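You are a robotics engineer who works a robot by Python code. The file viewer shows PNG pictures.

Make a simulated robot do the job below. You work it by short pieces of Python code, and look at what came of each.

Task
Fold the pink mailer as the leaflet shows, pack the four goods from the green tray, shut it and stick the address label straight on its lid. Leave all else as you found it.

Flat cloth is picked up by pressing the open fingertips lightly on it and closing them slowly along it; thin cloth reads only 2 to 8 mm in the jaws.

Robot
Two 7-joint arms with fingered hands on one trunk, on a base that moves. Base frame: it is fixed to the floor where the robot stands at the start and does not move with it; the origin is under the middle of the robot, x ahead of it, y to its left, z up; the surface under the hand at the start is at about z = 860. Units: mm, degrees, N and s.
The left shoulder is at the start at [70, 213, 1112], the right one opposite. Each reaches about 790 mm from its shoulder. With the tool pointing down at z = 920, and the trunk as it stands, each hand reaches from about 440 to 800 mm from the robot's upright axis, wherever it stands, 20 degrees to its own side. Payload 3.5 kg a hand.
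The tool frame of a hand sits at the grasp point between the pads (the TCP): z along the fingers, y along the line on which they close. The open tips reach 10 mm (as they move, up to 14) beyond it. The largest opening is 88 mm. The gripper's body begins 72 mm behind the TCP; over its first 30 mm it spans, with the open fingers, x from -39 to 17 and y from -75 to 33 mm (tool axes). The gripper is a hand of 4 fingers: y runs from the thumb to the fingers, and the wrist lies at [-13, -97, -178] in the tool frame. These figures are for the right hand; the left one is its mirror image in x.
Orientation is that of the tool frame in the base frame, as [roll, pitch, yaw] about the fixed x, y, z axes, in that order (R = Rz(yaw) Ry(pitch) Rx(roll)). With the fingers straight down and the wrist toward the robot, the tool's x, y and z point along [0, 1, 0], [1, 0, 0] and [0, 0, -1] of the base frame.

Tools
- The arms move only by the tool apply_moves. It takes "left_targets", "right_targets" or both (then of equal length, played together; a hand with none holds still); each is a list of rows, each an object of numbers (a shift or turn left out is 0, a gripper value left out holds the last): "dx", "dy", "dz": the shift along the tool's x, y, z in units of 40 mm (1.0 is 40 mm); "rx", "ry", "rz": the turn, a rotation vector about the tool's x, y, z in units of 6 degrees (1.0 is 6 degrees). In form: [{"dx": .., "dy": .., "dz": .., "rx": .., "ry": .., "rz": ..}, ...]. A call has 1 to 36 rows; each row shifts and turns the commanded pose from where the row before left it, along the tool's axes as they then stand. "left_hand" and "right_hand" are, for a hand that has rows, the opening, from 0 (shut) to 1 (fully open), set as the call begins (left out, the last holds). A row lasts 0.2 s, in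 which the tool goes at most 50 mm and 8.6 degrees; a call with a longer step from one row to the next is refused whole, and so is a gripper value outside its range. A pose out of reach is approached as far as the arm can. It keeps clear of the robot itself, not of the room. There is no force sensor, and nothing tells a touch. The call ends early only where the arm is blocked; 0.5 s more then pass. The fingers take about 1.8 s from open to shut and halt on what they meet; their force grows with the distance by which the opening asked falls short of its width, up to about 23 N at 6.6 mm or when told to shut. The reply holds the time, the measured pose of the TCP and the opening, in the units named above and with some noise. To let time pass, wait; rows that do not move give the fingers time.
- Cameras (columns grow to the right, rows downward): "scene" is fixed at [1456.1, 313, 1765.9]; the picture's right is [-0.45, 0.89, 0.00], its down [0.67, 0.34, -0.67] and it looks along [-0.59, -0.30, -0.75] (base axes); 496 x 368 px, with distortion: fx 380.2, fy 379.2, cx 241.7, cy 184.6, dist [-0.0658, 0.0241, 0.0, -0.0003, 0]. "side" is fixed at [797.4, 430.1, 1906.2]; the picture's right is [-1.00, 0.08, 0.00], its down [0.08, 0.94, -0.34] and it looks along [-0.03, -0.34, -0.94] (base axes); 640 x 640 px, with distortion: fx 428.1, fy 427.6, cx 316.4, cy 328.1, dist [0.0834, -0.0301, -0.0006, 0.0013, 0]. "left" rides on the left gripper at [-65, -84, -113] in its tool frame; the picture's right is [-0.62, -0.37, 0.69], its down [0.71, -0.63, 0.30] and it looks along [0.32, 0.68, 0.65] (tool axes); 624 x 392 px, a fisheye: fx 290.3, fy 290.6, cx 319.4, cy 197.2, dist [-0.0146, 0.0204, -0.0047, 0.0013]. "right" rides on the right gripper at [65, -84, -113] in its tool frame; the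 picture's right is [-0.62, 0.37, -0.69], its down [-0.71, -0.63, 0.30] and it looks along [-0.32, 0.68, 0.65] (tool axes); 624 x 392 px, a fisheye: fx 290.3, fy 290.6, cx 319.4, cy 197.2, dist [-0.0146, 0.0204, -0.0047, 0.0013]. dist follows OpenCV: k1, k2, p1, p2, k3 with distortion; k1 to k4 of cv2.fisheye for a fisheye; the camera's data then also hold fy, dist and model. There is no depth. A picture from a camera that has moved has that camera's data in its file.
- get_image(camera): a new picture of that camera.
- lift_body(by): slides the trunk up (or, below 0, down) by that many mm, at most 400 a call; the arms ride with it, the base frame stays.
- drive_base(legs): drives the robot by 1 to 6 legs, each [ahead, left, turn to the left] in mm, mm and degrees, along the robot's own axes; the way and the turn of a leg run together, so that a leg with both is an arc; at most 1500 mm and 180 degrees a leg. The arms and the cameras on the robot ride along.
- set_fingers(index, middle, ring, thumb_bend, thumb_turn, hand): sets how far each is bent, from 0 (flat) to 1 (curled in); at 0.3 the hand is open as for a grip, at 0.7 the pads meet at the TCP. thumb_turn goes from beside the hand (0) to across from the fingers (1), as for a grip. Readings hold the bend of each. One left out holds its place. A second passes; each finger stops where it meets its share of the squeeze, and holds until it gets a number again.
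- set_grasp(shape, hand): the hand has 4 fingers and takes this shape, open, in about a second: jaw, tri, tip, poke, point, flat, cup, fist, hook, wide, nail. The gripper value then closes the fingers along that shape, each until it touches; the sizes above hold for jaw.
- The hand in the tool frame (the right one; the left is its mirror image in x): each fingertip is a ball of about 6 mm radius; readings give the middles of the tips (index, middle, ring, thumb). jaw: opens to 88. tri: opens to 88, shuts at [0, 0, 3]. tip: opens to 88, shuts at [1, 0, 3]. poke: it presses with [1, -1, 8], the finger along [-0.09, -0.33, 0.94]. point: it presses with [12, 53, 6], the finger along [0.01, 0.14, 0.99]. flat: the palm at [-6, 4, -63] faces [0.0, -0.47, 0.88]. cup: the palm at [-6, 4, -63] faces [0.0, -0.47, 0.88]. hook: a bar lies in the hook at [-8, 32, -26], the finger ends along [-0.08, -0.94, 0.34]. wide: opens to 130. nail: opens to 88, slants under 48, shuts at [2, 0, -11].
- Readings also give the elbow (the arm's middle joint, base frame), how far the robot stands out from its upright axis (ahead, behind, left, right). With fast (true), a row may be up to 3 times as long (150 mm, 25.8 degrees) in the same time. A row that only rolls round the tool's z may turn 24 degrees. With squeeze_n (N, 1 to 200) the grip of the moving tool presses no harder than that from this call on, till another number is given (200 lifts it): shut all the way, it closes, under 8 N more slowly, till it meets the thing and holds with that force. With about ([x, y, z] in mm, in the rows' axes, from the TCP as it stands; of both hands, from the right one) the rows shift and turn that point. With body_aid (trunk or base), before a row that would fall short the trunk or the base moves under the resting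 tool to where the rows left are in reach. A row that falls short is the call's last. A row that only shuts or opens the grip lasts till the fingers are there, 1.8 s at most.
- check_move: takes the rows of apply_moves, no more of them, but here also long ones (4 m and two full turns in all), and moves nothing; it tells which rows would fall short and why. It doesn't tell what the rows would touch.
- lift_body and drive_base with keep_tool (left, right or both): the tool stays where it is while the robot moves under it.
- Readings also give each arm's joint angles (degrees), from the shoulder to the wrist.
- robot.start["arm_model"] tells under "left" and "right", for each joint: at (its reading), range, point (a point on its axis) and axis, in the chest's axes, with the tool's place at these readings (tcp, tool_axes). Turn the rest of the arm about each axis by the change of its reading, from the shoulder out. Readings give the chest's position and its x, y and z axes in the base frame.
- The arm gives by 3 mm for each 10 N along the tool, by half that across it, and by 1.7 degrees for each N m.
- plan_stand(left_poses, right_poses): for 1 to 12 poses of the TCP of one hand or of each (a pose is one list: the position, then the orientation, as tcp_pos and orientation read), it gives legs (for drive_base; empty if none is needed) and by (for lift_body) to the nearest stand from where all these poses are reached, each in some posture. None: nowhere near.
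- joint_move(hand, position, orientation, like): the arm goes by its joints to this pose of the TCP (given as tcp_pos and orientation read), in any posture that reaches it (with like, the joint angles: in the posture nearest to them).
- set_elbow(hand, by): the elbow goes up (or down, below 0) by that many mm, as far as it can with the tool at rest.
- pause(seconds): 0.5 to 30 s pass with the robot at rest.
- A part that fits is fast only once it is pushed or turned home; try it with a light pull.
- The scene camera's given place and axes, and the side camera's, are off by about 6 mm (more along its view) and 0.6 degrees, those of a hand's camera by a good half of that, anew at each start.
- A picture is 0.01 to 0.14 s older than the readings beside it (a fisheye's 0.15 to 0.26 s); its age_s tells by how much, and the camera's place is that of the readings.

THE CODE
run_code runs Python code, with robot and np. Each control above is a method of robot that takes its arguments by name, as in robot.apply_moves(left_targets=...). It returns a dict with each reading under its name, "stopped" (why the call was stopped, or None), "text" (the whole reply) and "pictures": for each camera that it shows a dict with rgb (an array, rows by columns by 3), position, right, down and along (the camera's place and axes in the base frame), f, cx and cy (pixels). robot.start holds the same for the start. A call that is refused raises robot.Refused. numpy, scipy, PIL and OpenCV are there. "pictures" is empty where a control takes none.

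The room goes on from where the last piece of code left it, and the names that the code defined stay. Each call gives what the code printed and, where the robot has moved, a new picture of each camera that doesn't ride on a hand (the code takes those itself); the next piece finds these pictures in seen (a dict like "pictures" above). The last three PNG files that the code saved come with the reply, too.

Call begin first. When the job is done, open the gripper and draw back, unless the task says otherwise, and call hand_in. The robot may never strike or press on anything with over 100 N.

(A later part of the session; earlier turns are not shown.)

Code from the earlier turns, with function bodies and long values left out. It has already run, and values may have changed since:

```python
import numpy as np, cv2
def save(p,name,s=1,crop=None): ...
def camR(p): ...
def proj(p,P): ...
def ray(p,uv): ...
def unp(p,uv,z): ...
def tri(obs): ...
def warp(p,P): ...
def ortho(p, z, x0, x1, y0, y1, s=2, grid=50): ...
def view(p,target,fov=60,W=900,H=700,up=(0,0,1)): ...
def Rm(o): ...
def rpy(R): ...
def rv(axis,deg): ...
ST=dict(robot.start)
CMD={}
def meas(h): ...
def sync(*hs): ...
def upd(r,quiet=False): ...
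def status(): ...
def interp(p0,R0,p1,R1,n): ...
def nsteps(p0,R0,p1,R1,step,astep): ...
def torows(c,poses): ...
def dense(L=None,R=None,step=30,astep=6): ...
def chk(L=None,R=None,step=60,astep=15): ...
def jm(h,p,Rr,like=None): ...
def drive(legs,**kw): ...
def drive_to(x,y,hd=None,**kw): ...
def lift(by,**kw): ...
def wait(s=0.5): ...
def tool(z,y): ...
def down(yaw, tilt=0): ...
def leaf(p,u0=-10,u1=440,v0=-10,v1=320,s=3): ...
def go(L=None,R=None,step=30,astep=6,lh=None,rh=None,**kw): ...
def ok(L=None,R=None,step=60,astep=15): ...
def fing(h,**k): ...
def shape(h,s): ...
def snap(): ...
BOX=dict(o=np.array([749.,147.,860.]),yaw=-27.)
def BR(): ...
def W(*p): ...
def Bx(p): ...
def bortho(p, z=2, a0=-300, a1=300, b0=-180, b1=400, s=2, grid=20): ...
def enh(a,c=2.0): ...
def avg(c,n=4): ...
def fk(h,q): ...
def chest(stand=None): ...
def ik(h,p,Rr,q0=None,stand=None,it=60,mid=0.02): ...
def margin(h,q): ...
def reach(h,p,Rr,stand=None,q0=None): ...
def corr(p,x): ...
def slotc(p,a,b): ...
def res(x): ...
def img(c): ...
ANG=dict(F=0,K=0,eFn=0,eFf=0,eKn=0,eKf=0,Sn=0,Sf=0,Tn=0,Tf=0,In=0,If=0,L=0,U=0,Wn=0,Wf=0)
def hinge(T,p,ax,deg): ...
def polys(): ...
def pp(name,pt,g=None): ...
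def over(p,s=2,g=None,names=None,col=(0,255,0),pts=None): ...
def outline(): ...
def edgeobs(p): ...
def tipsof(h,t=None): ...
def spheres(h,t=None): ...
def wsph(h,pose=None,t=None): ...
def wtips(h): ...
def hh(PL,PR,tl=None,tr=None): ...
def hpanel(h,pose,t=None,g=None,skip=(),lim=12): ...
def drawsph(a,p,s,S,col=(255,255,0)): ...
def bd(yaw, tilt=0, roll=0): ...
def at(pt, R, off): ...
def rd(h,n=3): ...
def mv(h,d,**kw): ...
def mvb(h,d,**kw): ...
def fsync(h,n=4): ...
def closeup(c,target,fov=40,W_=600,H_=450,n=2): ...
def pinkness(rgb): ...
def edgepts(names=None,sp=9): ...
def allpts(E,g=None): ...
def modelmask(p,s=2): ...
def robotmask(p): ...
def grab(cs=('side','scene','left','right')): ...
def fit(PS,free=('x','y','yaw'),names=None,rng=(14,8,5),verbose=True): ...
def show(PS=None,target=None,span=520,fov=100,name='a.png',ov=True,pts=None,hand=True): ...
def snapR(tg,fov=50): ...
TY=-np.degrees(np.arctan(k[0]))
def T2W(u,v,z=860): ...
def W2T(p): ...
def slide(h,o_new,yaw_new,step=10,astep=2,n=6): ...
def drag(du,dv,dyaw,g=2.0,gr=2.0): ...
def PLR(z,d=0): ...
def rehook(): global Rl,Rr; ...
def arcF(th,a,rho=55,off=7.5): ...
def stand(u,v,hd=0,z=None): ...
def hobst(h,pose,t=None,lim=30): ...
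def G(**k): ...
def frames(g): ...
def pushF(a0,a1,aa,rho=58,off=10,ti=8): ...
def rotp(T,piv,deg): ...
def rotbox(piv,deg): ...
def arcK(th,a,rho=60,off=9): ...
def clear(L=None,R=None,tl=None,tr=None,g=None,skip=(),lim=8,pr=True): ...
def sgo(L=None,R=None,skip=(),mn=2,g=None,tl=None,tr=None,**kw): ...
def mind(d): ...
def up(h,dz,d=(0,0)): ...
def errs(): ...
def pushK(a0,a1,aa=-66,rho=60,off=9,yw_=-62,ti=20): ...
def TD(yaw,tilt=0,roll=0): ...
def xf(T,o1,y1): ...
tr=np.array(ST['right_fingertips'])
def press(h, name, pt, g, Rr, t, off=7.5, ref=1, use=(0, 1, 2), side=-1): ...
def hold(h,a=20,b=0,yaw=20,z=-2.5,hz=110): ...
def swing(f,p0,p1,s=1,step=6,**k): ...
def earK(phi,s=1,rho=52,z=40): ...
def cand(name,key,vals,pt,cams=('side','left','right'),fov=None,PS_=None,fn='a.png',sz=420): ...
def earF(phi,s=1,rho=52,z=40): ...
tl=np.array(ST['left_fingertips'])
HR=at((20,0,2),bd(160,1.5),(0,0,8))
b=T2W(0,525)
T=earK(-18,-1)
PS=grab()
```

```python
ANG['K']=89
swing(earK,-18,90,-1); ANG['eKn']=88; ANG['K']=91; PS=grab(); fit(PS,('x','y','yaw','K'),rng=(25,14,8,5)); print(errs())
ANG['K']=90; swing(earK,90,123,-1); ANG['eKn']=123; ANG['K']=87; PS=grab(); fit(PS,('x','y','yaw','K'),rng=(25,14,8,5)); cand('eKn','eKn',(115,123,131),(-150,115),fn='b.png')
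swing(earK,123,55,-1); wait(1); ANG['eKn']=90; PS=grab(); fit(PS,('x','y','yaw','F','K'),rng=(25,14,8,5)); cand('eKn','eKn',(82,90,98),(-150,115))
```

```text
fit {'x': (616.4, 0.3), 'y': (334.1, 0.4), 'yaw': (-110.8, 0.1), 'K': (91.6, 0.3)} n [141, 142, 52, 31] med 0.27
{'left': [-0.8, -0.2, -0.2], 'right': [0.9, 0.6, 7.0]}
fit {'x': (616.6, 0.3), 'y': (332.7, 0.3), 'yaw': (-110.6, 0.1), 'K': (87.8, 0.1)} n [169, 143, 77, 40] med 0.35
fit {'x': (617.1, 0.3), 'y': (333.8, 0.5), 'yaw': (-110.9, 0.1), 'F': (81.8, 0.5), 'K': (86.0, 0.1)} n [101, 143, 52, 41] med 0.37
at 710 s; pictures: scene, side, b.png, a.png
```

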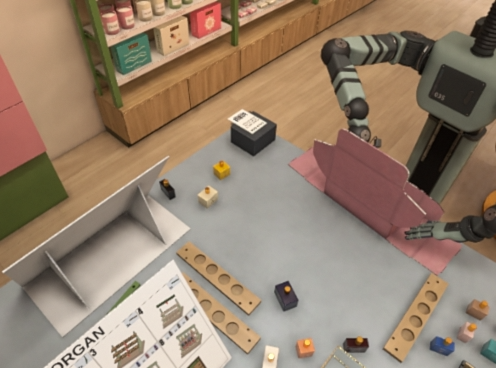

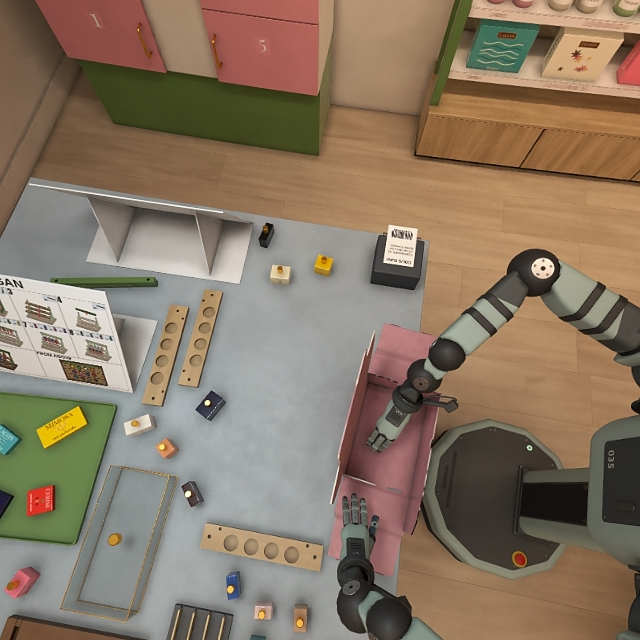

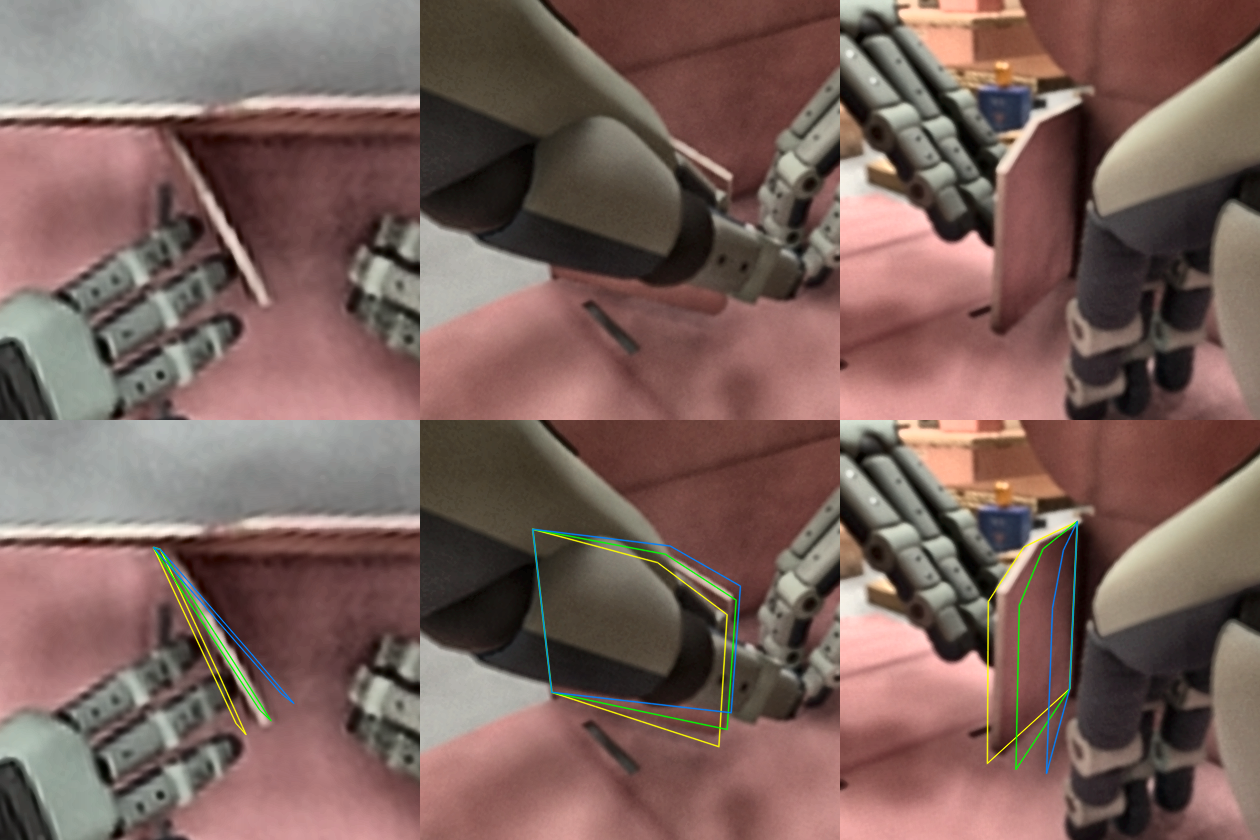

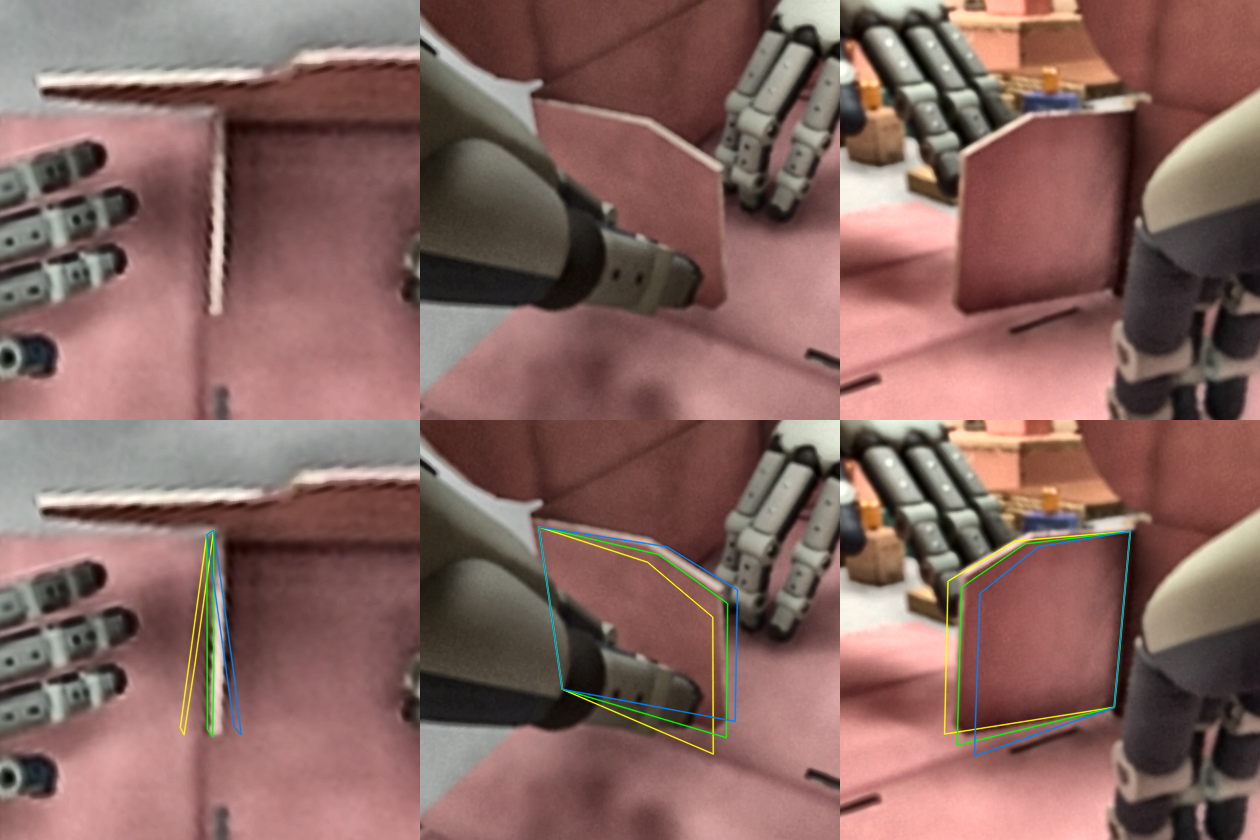

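```python
ANG.update(eKn=89,F=84)
T=earF(-20,-1)
sgo(L=[up('left',15,(-50,0)),(T[0]+BR()@np.array([-60,-5,20]),T[1]),T],step=25)
ANG['F']=89; swing(earF,-20,124,-1); ANG['eFn']=123; ANG['F']=86; PS=grab(); fit(PS,('x','y','yaw','F')); cand('eFn','eFn',(115,123,131),(-150,-115),fn='b.png')
swing(earF,124,58,-1,step=10); ANG['eFn']=90; PS=grab(); fit(PS,('x','y','yaw','F','K')); cand('eFn','eFn',(82,90,98),(-150,-115))
```

```text
fit {'x': (615.4, 0.3), 'y': (333.8, 0.4), 'yaw': (-110.8, 0.1), 'F': (84.5, 0.4)} n [89, 147, 78, 20] med 0.39
fit {'x': (614.3, 0.2), 'y': (334.8, 0.4), 'yaw': (-111.1, 0.1), 'F': (80.4, 0.5), 'K': (85.5, 0.1)} n [106, 157, 101, 76] med 0.52
at 729 s; pictures: scene, side, b.png, a.png
```

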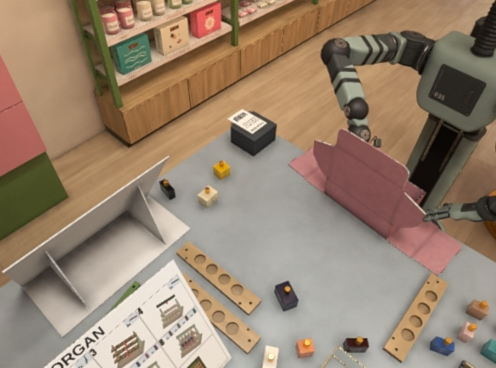

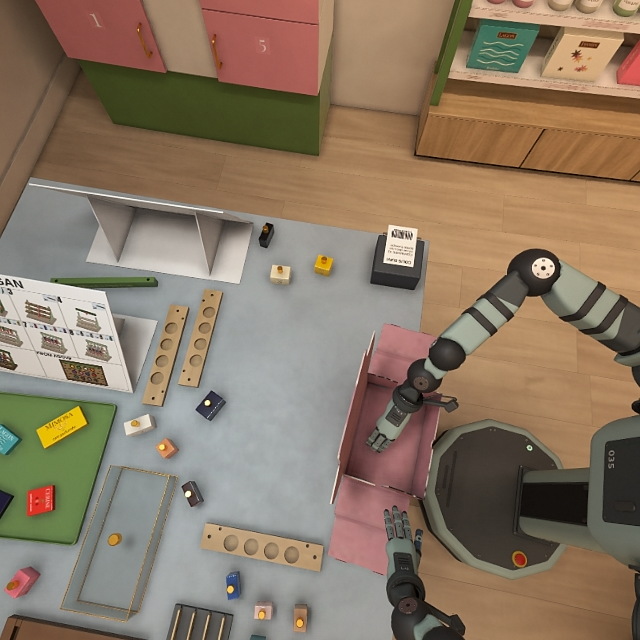

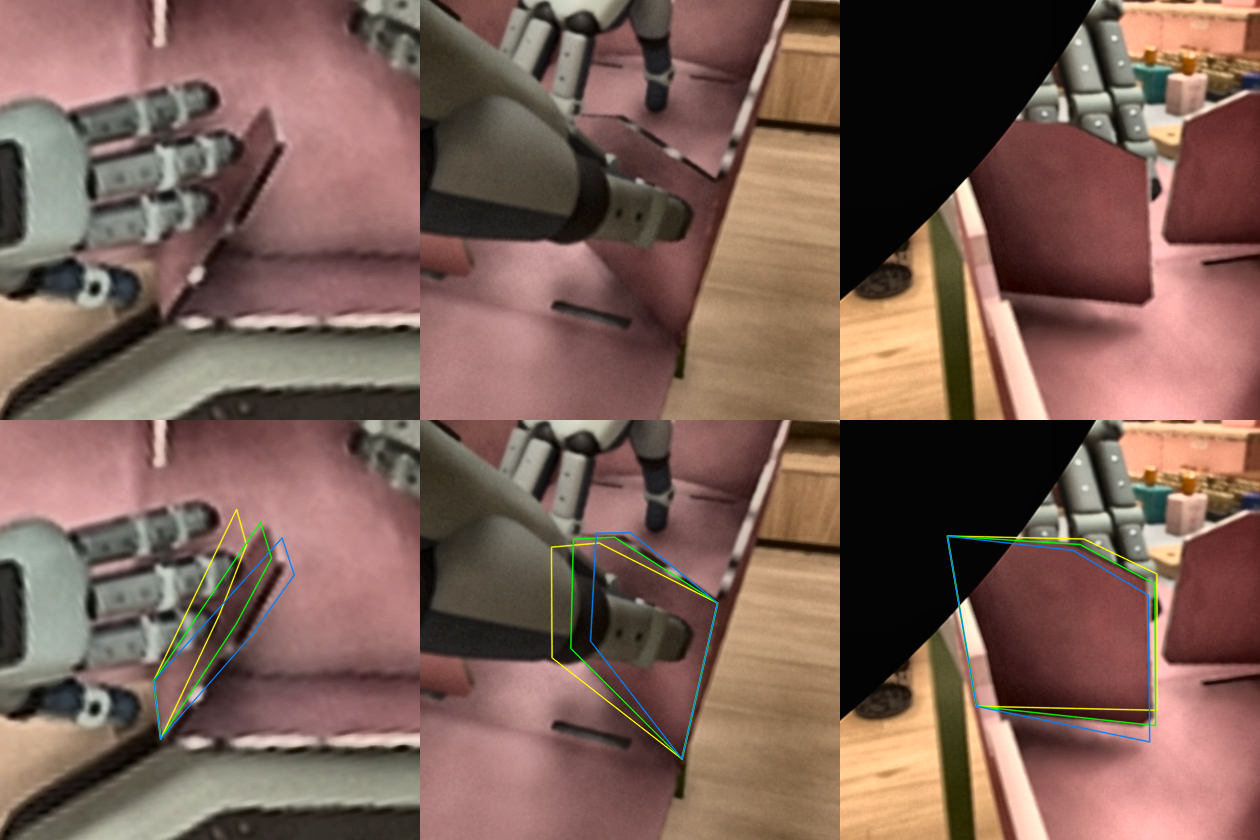

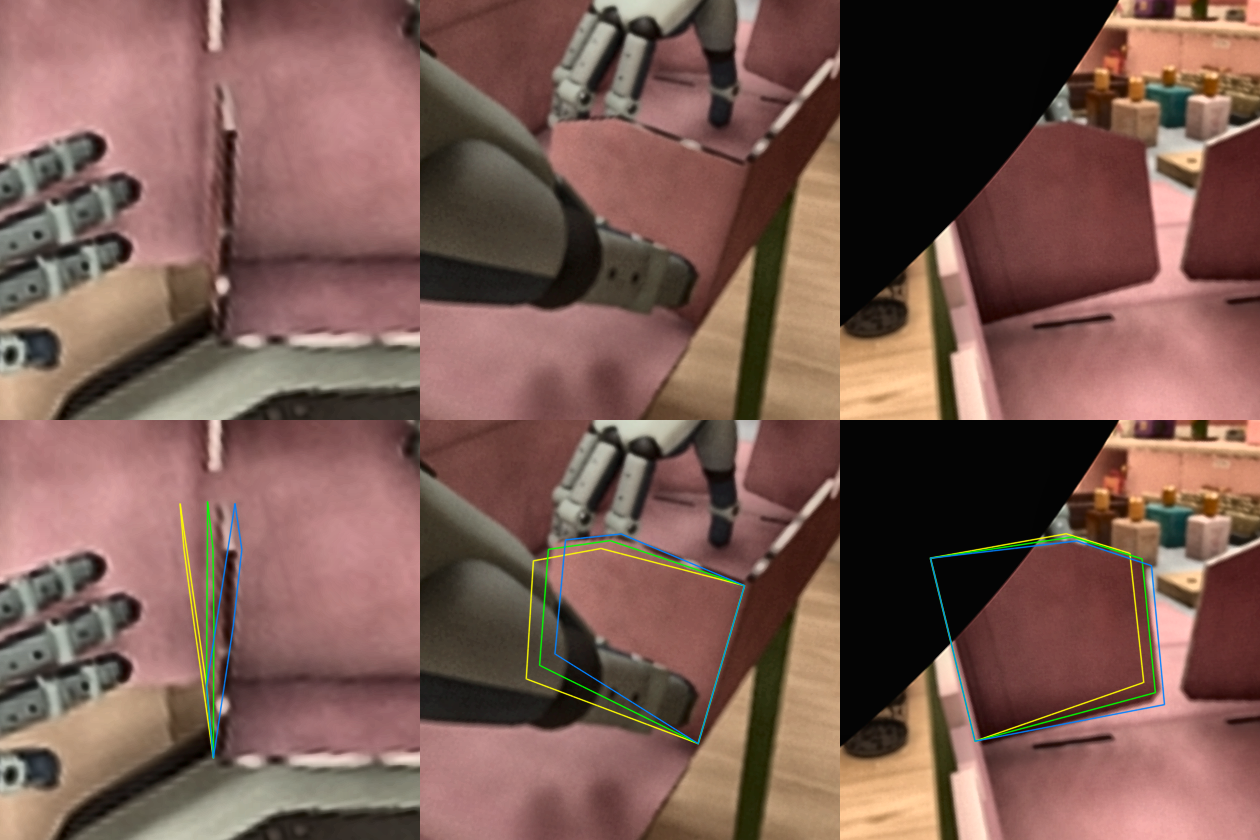

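```python
ANG.update(eFn=90,F=82)
Rl=bd(45,-8)
P0=at((-225,98,5.5),Rl,tl[1]); print(hobst('left',P0),hpanel('left',P0),reach('left',*P0))
sgo(L=[up('left',40,(-60,0)),at((-225,98,70),Rl,tl[1]),at((-225,98,16),Rl,tl[1])],step=25)
mv('right',(0,0,2.5))
go(L=P0,step=4); go(L=at((-225,76,5.5),Rl,tl[1]),step=5)
slide(['left','right'],T2W(502,481),TY-89.5,step=6); wait()
PS=grab(); fit(PS,('x','y','yaw','F','K'),rng=(25,14,8,5)); print(W2T(BOX['o']),BOX['yaw']-TY,W2T(W(-170,-76,0)),W2T(W(170,-76,0))); show(PS,span=650)
```

```text
{'board3': (6.9, 25), 'table': (-0.4, 17)} {'In': (6.5, 8)} (49.868218360965315, array([120.1,  47.6,  33.4,  89.8,  25.7, -20.7, -86. ]))
clear of 16 {'l:board3': (10.0, 15, 26)}
fit {'x': (612.8, 0.5), 'y': (337.2, 0.4), 'yaw': (-110.4, 0.2), 'F': (81.8, 0.5), 'K': (85.2, 0.2)} n [71, 111, 19, 22] med 0.37
[505.  483.9 860. ] -95.47785580257204 [445.6 660.4 860. ] [413.2 321.9 860. ]
at 741 s; pictures: scene, side, a.png
```

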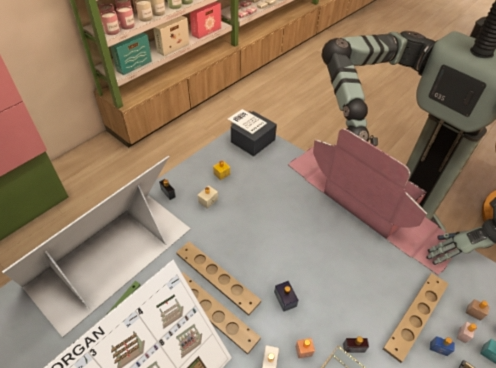

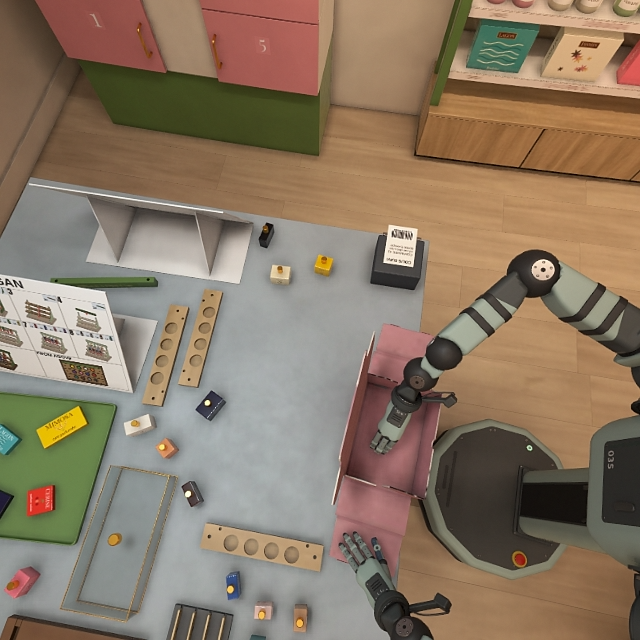

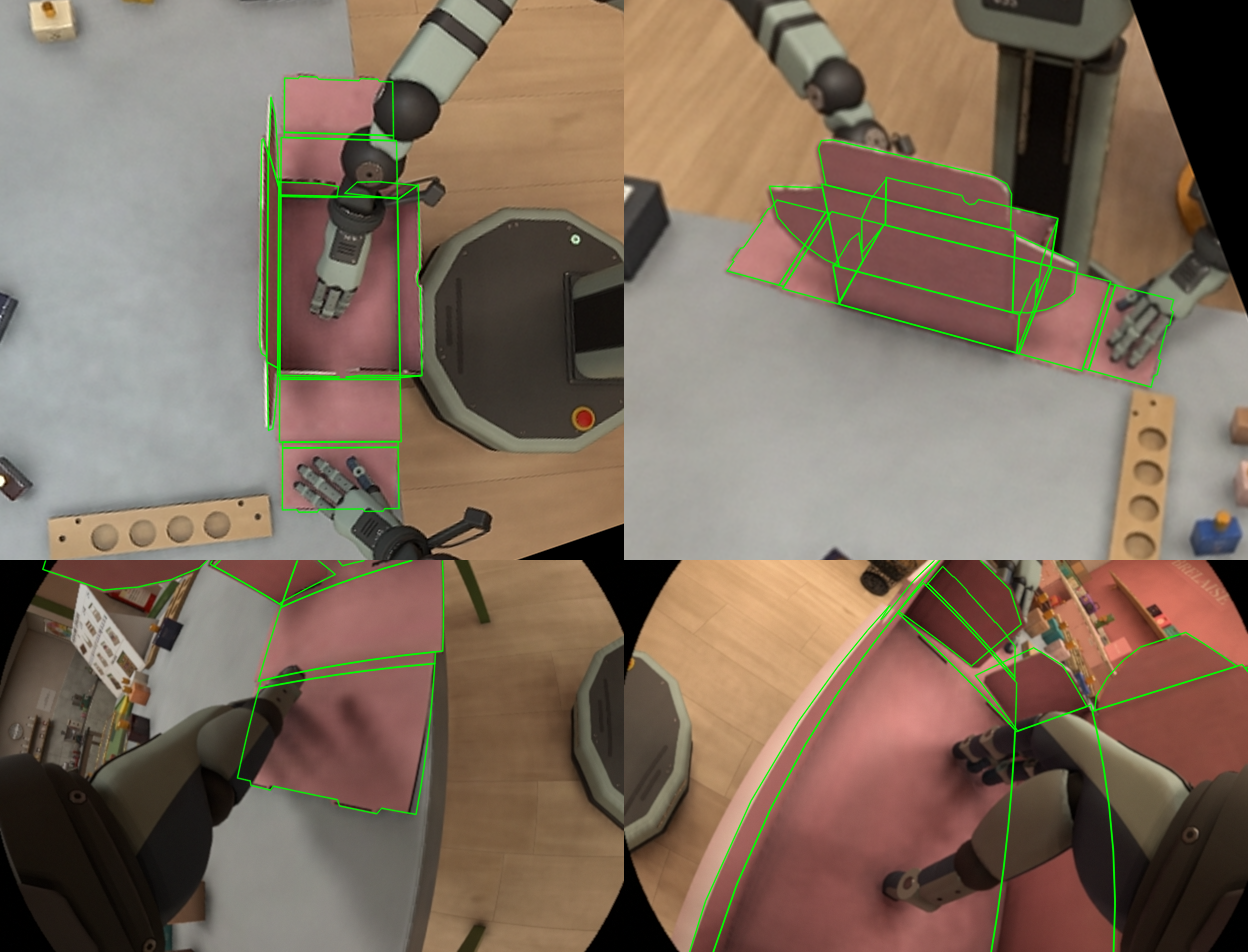

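```python
go(L=up('left',20),step=6); go(R=up('right',20),step=6)
sgo(L=up('left',90,(-60,-90)),R=up('right',100,(0,-15)),step=25)
b=T2W(-110,490); drive_to(b[0],b[1],TY); fsync('left',2); fsync('right',2)
def pinchF(a=20,z=48,b=-78,yaw=96):
    G0=at((a,b,z),bd(yaw,0),(0,0,0))
    sgo(R=[(G0[0]+[0,0,70],G0[1]),G0],step=25,astep=7,rh=0.5); wait()
    go(R=(None,None),rh=0,squeeze_n=12); wait(0.5)
def unpinch():
    go(R=(None,None),rh=0.5,squeeze_n=200); wait(0.5); go(R=up('right',70),step=20)
PS=grab(); fit(PS,('x','y','yaw','F','K'))
go(R=(None,None),rh=0.5)
pinchF(); PS=grab(); fit(PS,('x','y','yaw','F','K'),rng=(20,14,8,5)); print(W2T(BOX['o']),BOX['yaw']-TY)
slide('right',T2W(505,481),TY-88,step=6); wait()
PS=grab(); fit(PS,('x','y','yaw','F','K'),rng=(25,14,8,5)); print(W2T(BOX['o']),BOX['yaw']-TY)
unpinch(); PS=grab(); fit(PS,('x','y','yaw','F','K'),rng=(25,14,8,5)); print(W2T(BOX['o']),BOX['yaw']-TY,W2T(W(-170,-76,0)),W2T(W(170,-76,0))); show(PS,span=650)
```

```text
base [21.0, 502.4, -14.8]
fit {'x': (612.6, 0.3), 'y': (335.0, 0.3), 'yaw': (-110.4, 0.1), 'F': (82.2, 0.4), 'K': (85.4, 0.1)} n [153, 176, 66, 60] med 0.55
fit {'x': (612.5, 0.2), 'y': (334.8, 0.3), 'yaw': (-110.6, 0.1), 'F': (84.6, 0.5), 'K': (85.5, 0.1)} n [146, 170, 63, 69] med 0.43
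[505.4 481.5 860. ] -95.63677080627988
fit {'x': (610.6, 0.2), 'y': (329.0, 0.3), 'yaw': (-108.1, 0.1), 'F': (86.3, 0.5), 'K': (85.7, 0.1)} n [147, 171, 66, 88] med 0.53
[505.1 475.4 860. ] -93.14781966304207
fit {'x': (612.1, 0.2), 'y': (328.4, 0.3), 'yaw': (-108.2, 0.1), 'F': (84.9, 0.5), 'K': (86.0, 0.1)} n [143, 168, 66, 107] med 0.32
[506.7 475.1 860. ] -93.25345656538973 [440.4 649.2 860. ] [421.1 309.7 860. ]
at 766 s; pictures: scene, side, a.png
```

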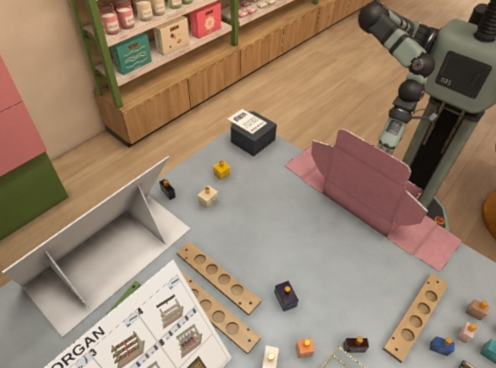

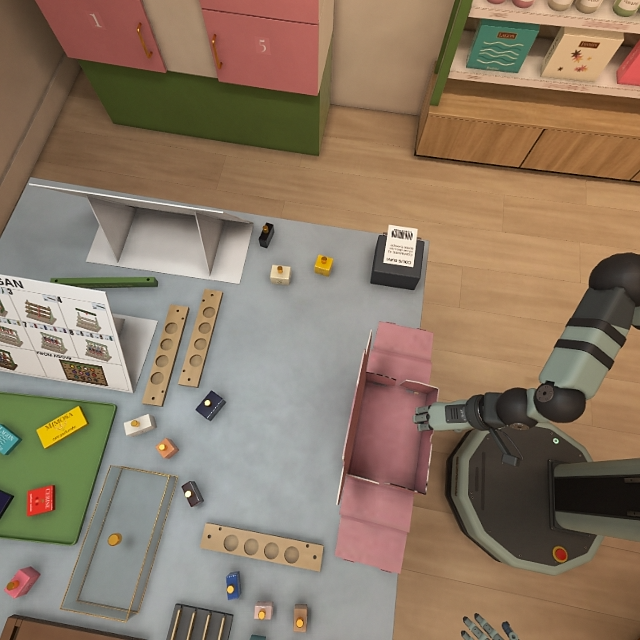

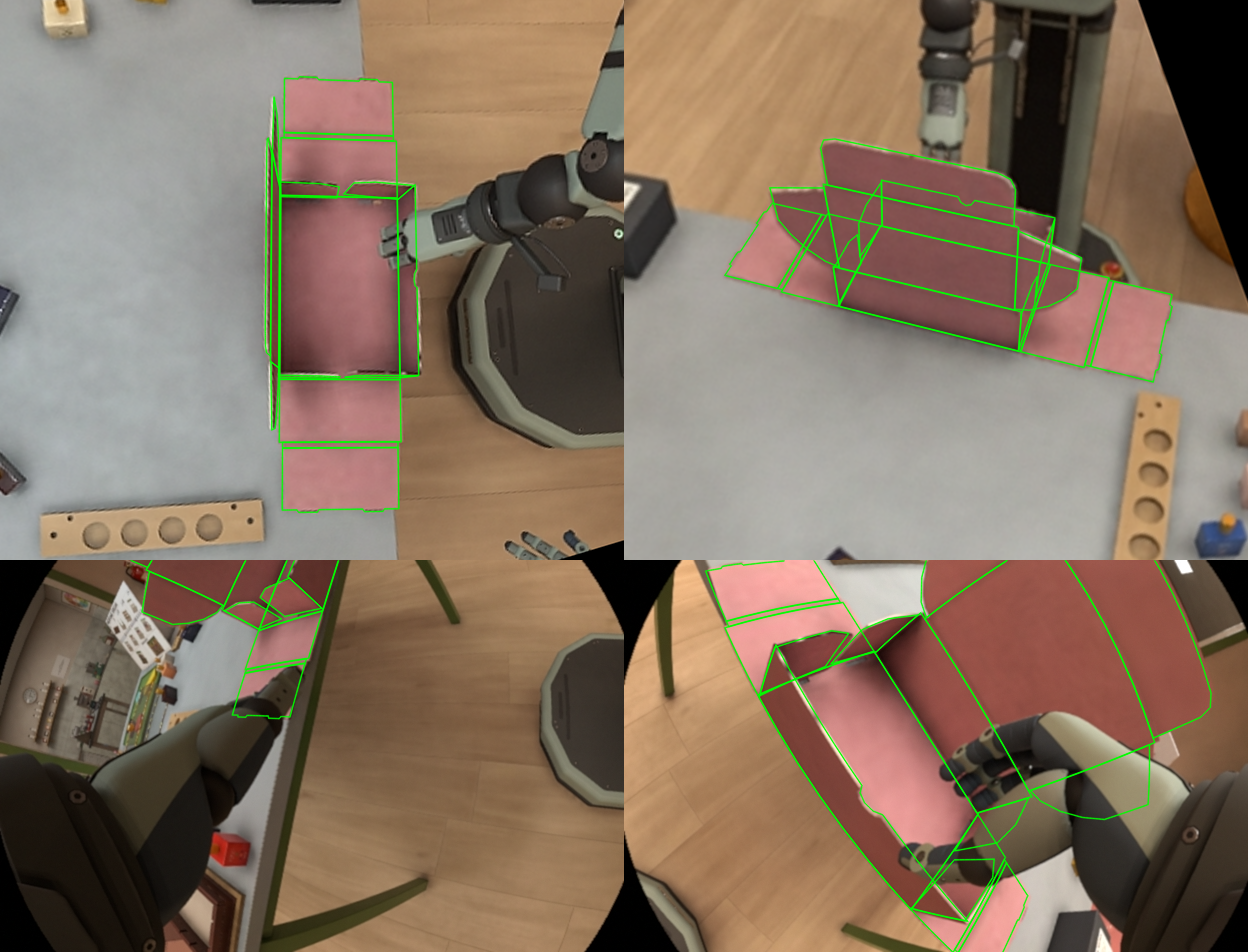

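```python
pinchF(); slide('right',T2W(503,480),TY-84,step=6); wait()
BOX['yaw']=TY-89
unpinch(); PS=grab(); fit(PS,('x','y','yaw','F','K'),rng=(25,14,8,5)); print(W2T(BOX['o']),BOX['yaw']-TY,W2T(W(-170,-76,0)),W2T(W(170,-76,0)))
fing('left',thumb_bend=0.3,thumb_turn=1); wait(1.5); tlj=np.array(ST['left_fingertips']); print(tlj)
def sideP(th,s,b,yw_,ti,rho=62,off=8):
    n='Sf' if s>0 else 'Sn'; h='right' if s>0 else 'left'
    return press(h,n,(s*(117.5+rho),b),G(**{n:th}),bd(yw_ if s>0 else 180-yw_,ti),trj if s>0 else tlj,off=off)
pthS=[(-8,-68,115,50),(0,-66,115,50),(20,-64,120,46),(35,-50,135,38),(55,-25,155,25),(90,-10,165,12)]
HR=at((0,0,2),bd(165,1),(0,0,8))
for th_,b_,yw_,ti in pthS:
    T=sideP(th_,-1,b_,yw_,ti); print(th_,round(hh(T,HR,tlj,'jaw')),hobst('left',T,tlj),hpanel('left',T,tlj,g=G(Sn=max(th_,0))),[int(reach('left',*T,stand(u,v,0,z))[0]) for u,v,z in((-110,490,1130),(-160,540,1090),(-200,540,1050))])
print([int(reach('right',*HR,stand(u,v,0,z))[0]) for u,v,z in((-110,490,1130),(-160,540,1090),(-200,540,1050))])
```

```text
fit {'x': (609.5, 0.2), 'y': (330.7, 0.3), 'yaw': (-102.7, 0.1), 'F': (86.6, 0.5), 'K': (86.6, 0.1)} n [213, 168, 70, 91] med 0.38
[503.6 476.7 860. ] -87.71826238007138 [420.8 643.5 860. ] [434.4 303.8 860. ]
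[[-10.1  82.3 -21.4]
 [  8.5  89.3 -16.8]
 [ 27.2  80.8 -18.1]
 [  0.2 -49.8   0.8]]
-8 138 {} {'Sn': (10.6, 17)} [4, 5, 12]
0 136 {} {'Sn': (2.0, 17), 'Tn': (5.0, 25), 'In': (4.8, 25)} [4, 4, 13]
20 134 {} {'Sn': (3.1, 8), 'Tn': (10.0, 16)} [15, 19, 30]
35 124 {} {'Sn': (0.6, 7), 'Tn': (6.6, 6), 'In': (10.1, 6)} [40, 42, 47]
55 102 {} {'Sn': (2.0, 8), 'Tn': (3.7, 7), 'In': (5.1, 6)} [54, 61, 62]
90 67 {} {'eFn': (4.5, 17), 'Sn': (2.0, 17), 'Tn': (10.2, 8)} [59, 53, 46]
[30, 24, -197]
at 780 s; pictures: scene, side
```

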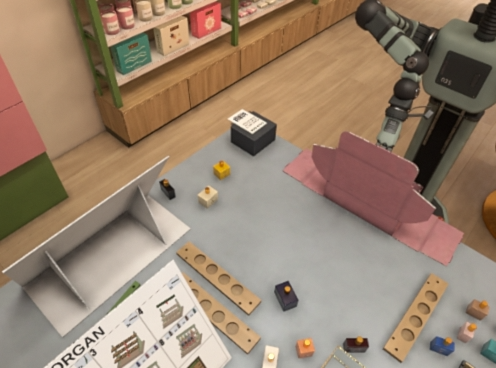

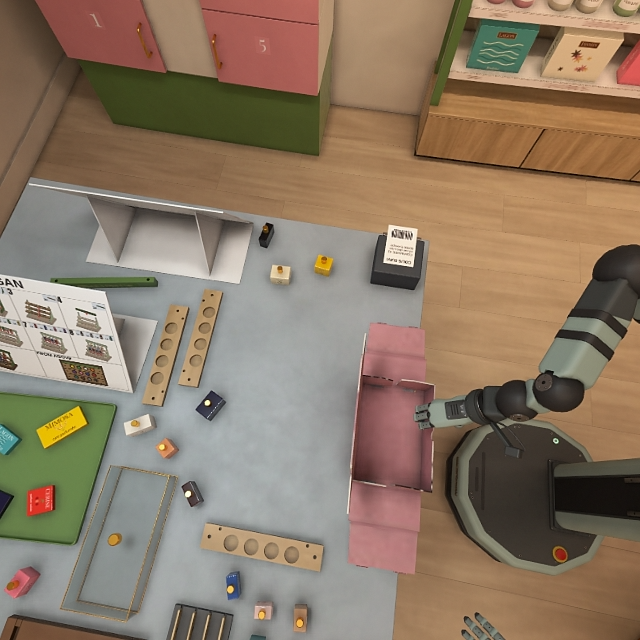

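```python
pthS=[(-12,-63,132,33),(0,-62,132,33),(20,-60,134,32),(35,-50,142,28),(55,-25,155,20),(75,-12,163,14),(90,-10,165,12)]
for th_,b_,yw_,ti in pthS:
    T=sideP(th_,-1,b_,yw_,ti); print(th_,round(hh(T,HR,tlj,'jaw')),hobst('left',T,tlj),hpanel('left',T,tlj,g=G(Sn=max(th_,0))),int(reach('left',*T)[0]))
go(R=(None,None),rh=0.85)
hold('right',a=0,b=5,yaw=12,z=-3)
T=sideP(*[(-12,-1,-63,132,33)][0])
sgo(L=[(T[0]+BR()@np.array([-50,-70,60]),T[1]),(T[0]+BR()@np.array([-35,-45,-5]),T[1]),T],step=25,mn=0)
wp=[sideP(th_,-1,b_,yw_,ti) for th_,b_,yw_,ti in pthS[1:4]]
assert ok(L=wp); go(L=wp,step=6,astep=3); wait(); ANG['Sn']=33
PS=grab(); fit(PS,('x','y','yaw','Sn','Tn'),rng=(25,14,8,5)); show(PS,target=W(-100,0,40),span=450,pts=wtips('left')); print(errs())
```

```text
-12 137 {} {'Sn': (11.2, 15), 'Tn': (9.3, 24), 'In': (5.4, 23)} 39
0 137 {'table': (9.1, 26)} {'Sn': (-1.9, 15), 'Tn': (0.4, 25), 'In': (-5.5, 24)} 37
20 133 {'table': (9.7, 26)} {'Sn': (2.5, 8), 'Tn': (5.8, 15), 'In': (6.7, 23)} 34
35 124 {} {'Sn': (-0.8, 7), 'Tn': (2.5, 6), 'In': (4.6, 6)} 39
55 102 {} {'Sn': (2.0, 8), 'Tn': (2.5, 7), 'In': (3.3, 6)} 52
75 82 {} {'Sn': (2.0, 17), 'Tn': (6.4, 7), 'In': (8.8, 7)} 59
90 67 {} {'eFn': (4.5, 17), 'Sn': (2.0, 17), 'Tn': (10.2, 8)} 59
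clear of 17 {'r:table': (9.3, 16, 35), 'r:base': (7.8, 16, 35)}
hold [0.8, 1.2, 6.0] [ 8.8  8.9 11.8  8.3]
clear of 21 {'l:In': (5.4, 20, 23)}
fit {'x': (612.2, 0.2), 'y': (329.9, 0.3), 'yaw': (-104.4, 0.1), 'Sn': (33.6, 1.3), 'Tn': (1.2, 2.6)} n [153, 138, 106, 20] med 0.4
{'left': [-2.9, -0.1, 1.7], 'right': [1.1, 2.3, 6.8]}
at 794 s; pictures: scene, side, a.png
```

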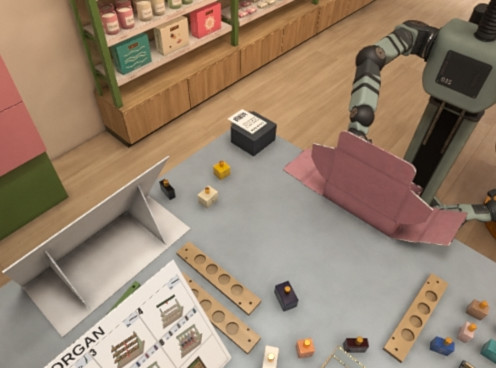

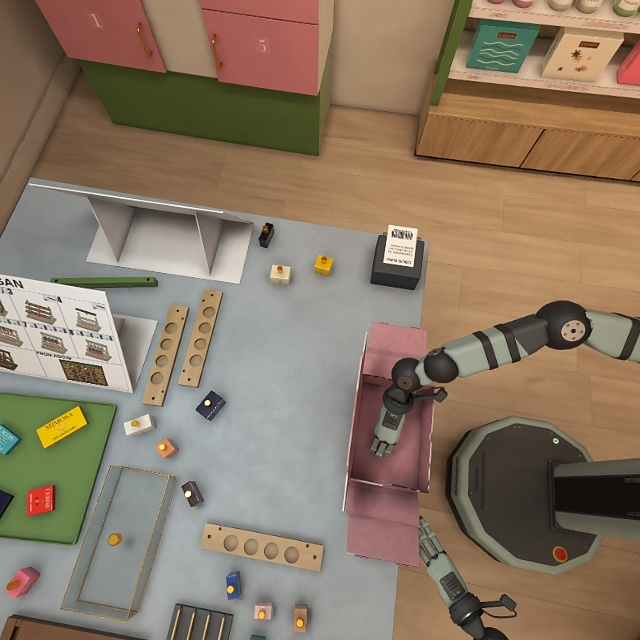

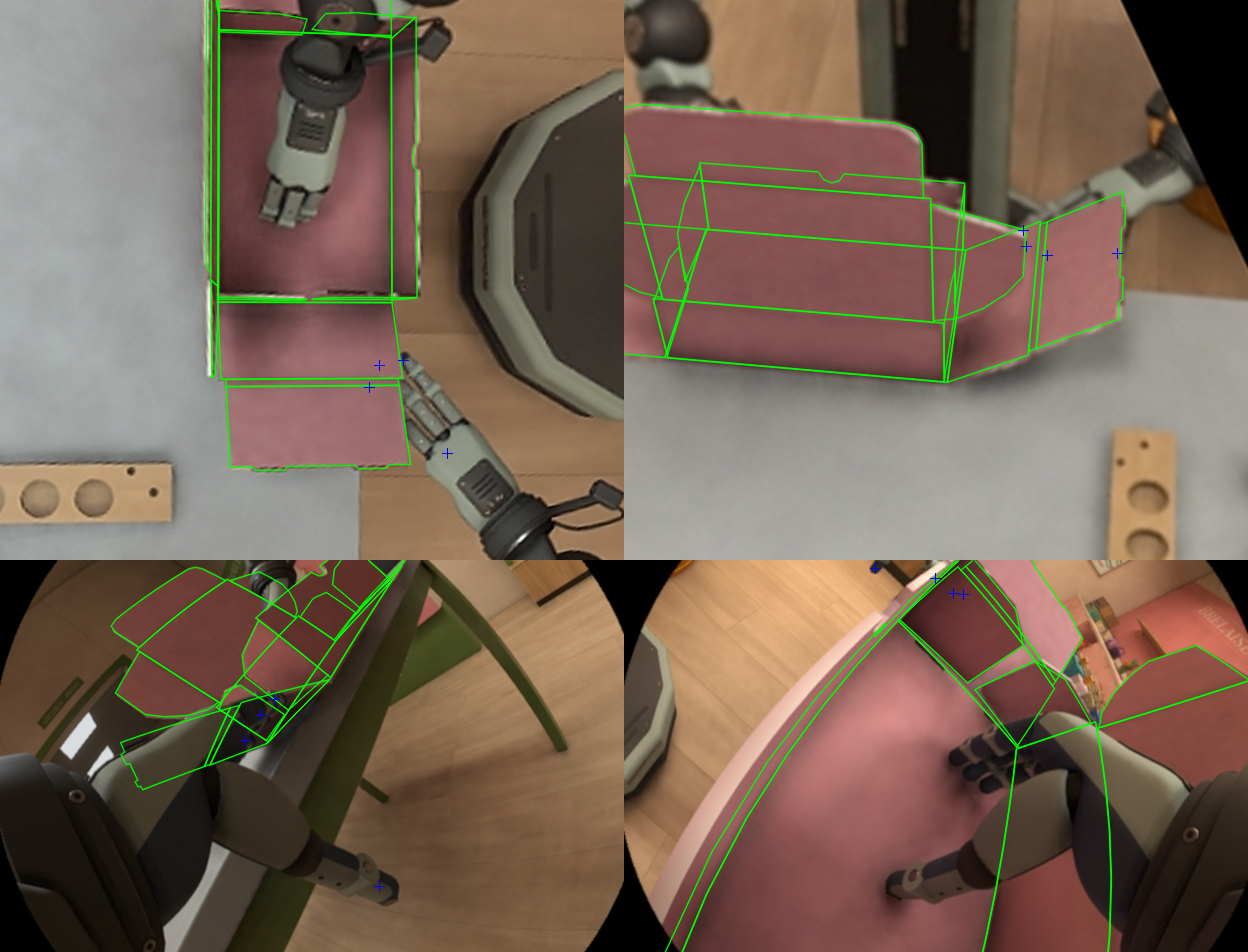

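```python
wp=[sideP(th_,-1,b_,yw_,ti) for th_,b_,yw_,ti in ((45,-40,150,23),(55,-28,157,19),(65,-20,162,16),(75,-14,165,13),(88,-12,165,12))]
assert ok(L=wp); go(L=wp,step=6,astep=3); wait(); ANG['Sn']=86; ANG['Tn']=0
PS=grab(); fit(PS,('x','y','yaw','Sn'),rng=(25,14,8,5)); show(PS,target=W(-100,0,60),span=450,pts=wtips('left')); print(errs())
```

```text
fit {'x': (615.1, 0.2), 'y': (329.4, 0.4), 'yaw': (-106.4, 0.1), 'Sn': (88.4, 0.3)} n [184, 151, 151, 13] med 0.55
{'left': [-2.2, -0.1, 1.3], 'right': [1.3, 2.1, 6.7]}
at 799 s; pictures: scene, side, a.png
```

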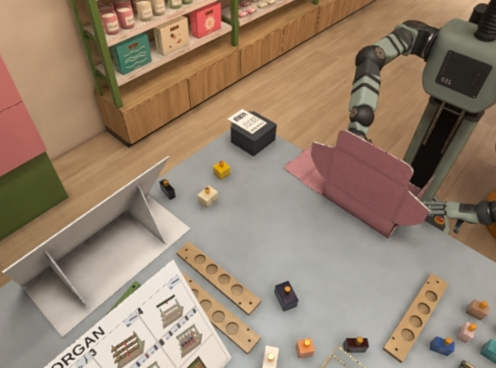

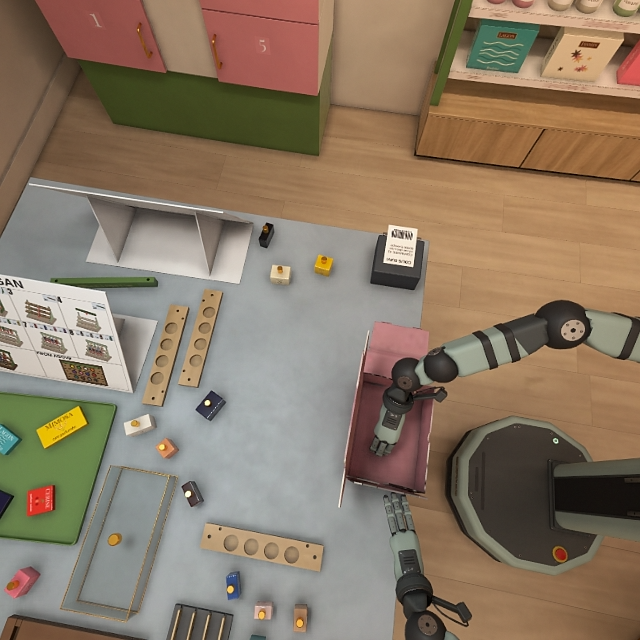

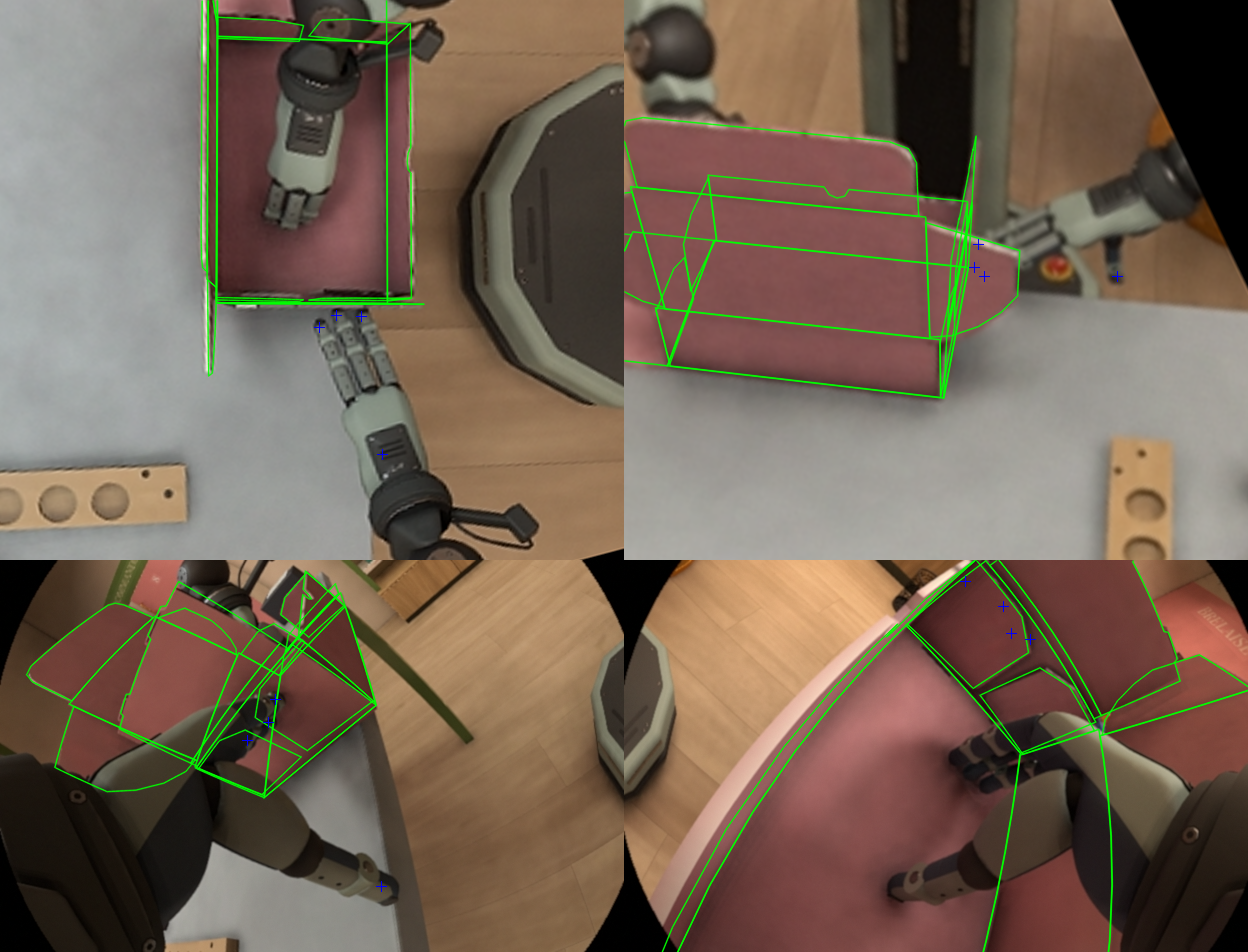

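```python
wp=[sideP(th_,-1,b_,yw_,ti) for th_,b_,yw_,ti in ((75,-14,165,13),(60,-20,162,16),(48,-32,155,22))]
go(L=wp,step=8,astep=3); go(L=up('left',0,(-50,-50)),step=15); ANG['Sn']=58
PS=grab(); fit(PS,('x','y','yaw','Sn','K','F'),rng=(25,14,8,5))
go(R=up('right',20),step=6)
sgo(L=[up('left',30,(-30,-50)),(W(-260,-160,200),bd(30,10))],R=[up('right',110,(0,-10)),(W(280,-140,170),bd(140,10))],step=30)
shape('left','jaw'); shape('right','flat'); go(L=(None,None),lh=0.85); fing('right',thumb_bend=0.3,thumb_turn=1); wait(1); trj=np.array(ST['right_fingertips']); print(trj,ST['left_fingertips'])
PS=grab(); fit(PS,('x','y','yaw','Sn','K','F'),rng=(20,14,8,5)); print(W2T(W(170,-76,0)))
HL=at((0,5,2),bd(12,1),(0,0,8)); print(reach('left',*HL)[0],hpanel('left',HL))
for th_,b_,yw_,ti in pthS:
    T=sideP(th_,1,b_,yw_,ti); print(th_,round(hh(HL,T)),hobst('right',T),int(reach('right',*T)[0]))
show(PS,span=600)
```

```text
fit {'x': (614.5, 0.4), 'y': (328.0, 0.4), 'yaw': (-106.5, 0.1), 'Sn': (53.0, 0.2), 'K': (86.9, 0.1), 'F': (86.8, 0.4)} n [143, 154, 120, 22] med 0.5
[[  9.7  81.6 -20.3]
 [ -8.7  88.9 -15.8]
 [-28.6  81.6 -19.9]
 [ 36.  -51.6  -4.6]] [[-4.8, 42.9, 3.1], [9.0, 44.0, 4.2], [23.1, 42.9, -0.3], [-0.6, -44.5, 1.6]]
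fit {'x': (615.0, 0.2), 'y': (327.4, 0.3), 'yaw': (-106.4, 0.1), 'Sn': (52.3, 0.2), 'K': (86.8, 0.1), 'F': (86.7, 0.4)} n [166, 177, 172, 138] med 0.38
[429.4 306.9 860. ]
23.653713086424332 {'base': (-0.8, 17)}
-12 142 {'table': (0.7, 26)} 44
0 141 {'table': (-0.4, 26)} 41
20 137 {'table': (7.3, 26)} 39
35 127 {} 44
55 105 {} 58
75 85 {} 61
90 69 {} 60
at 813 s; pictures: scene, side, a.png
```

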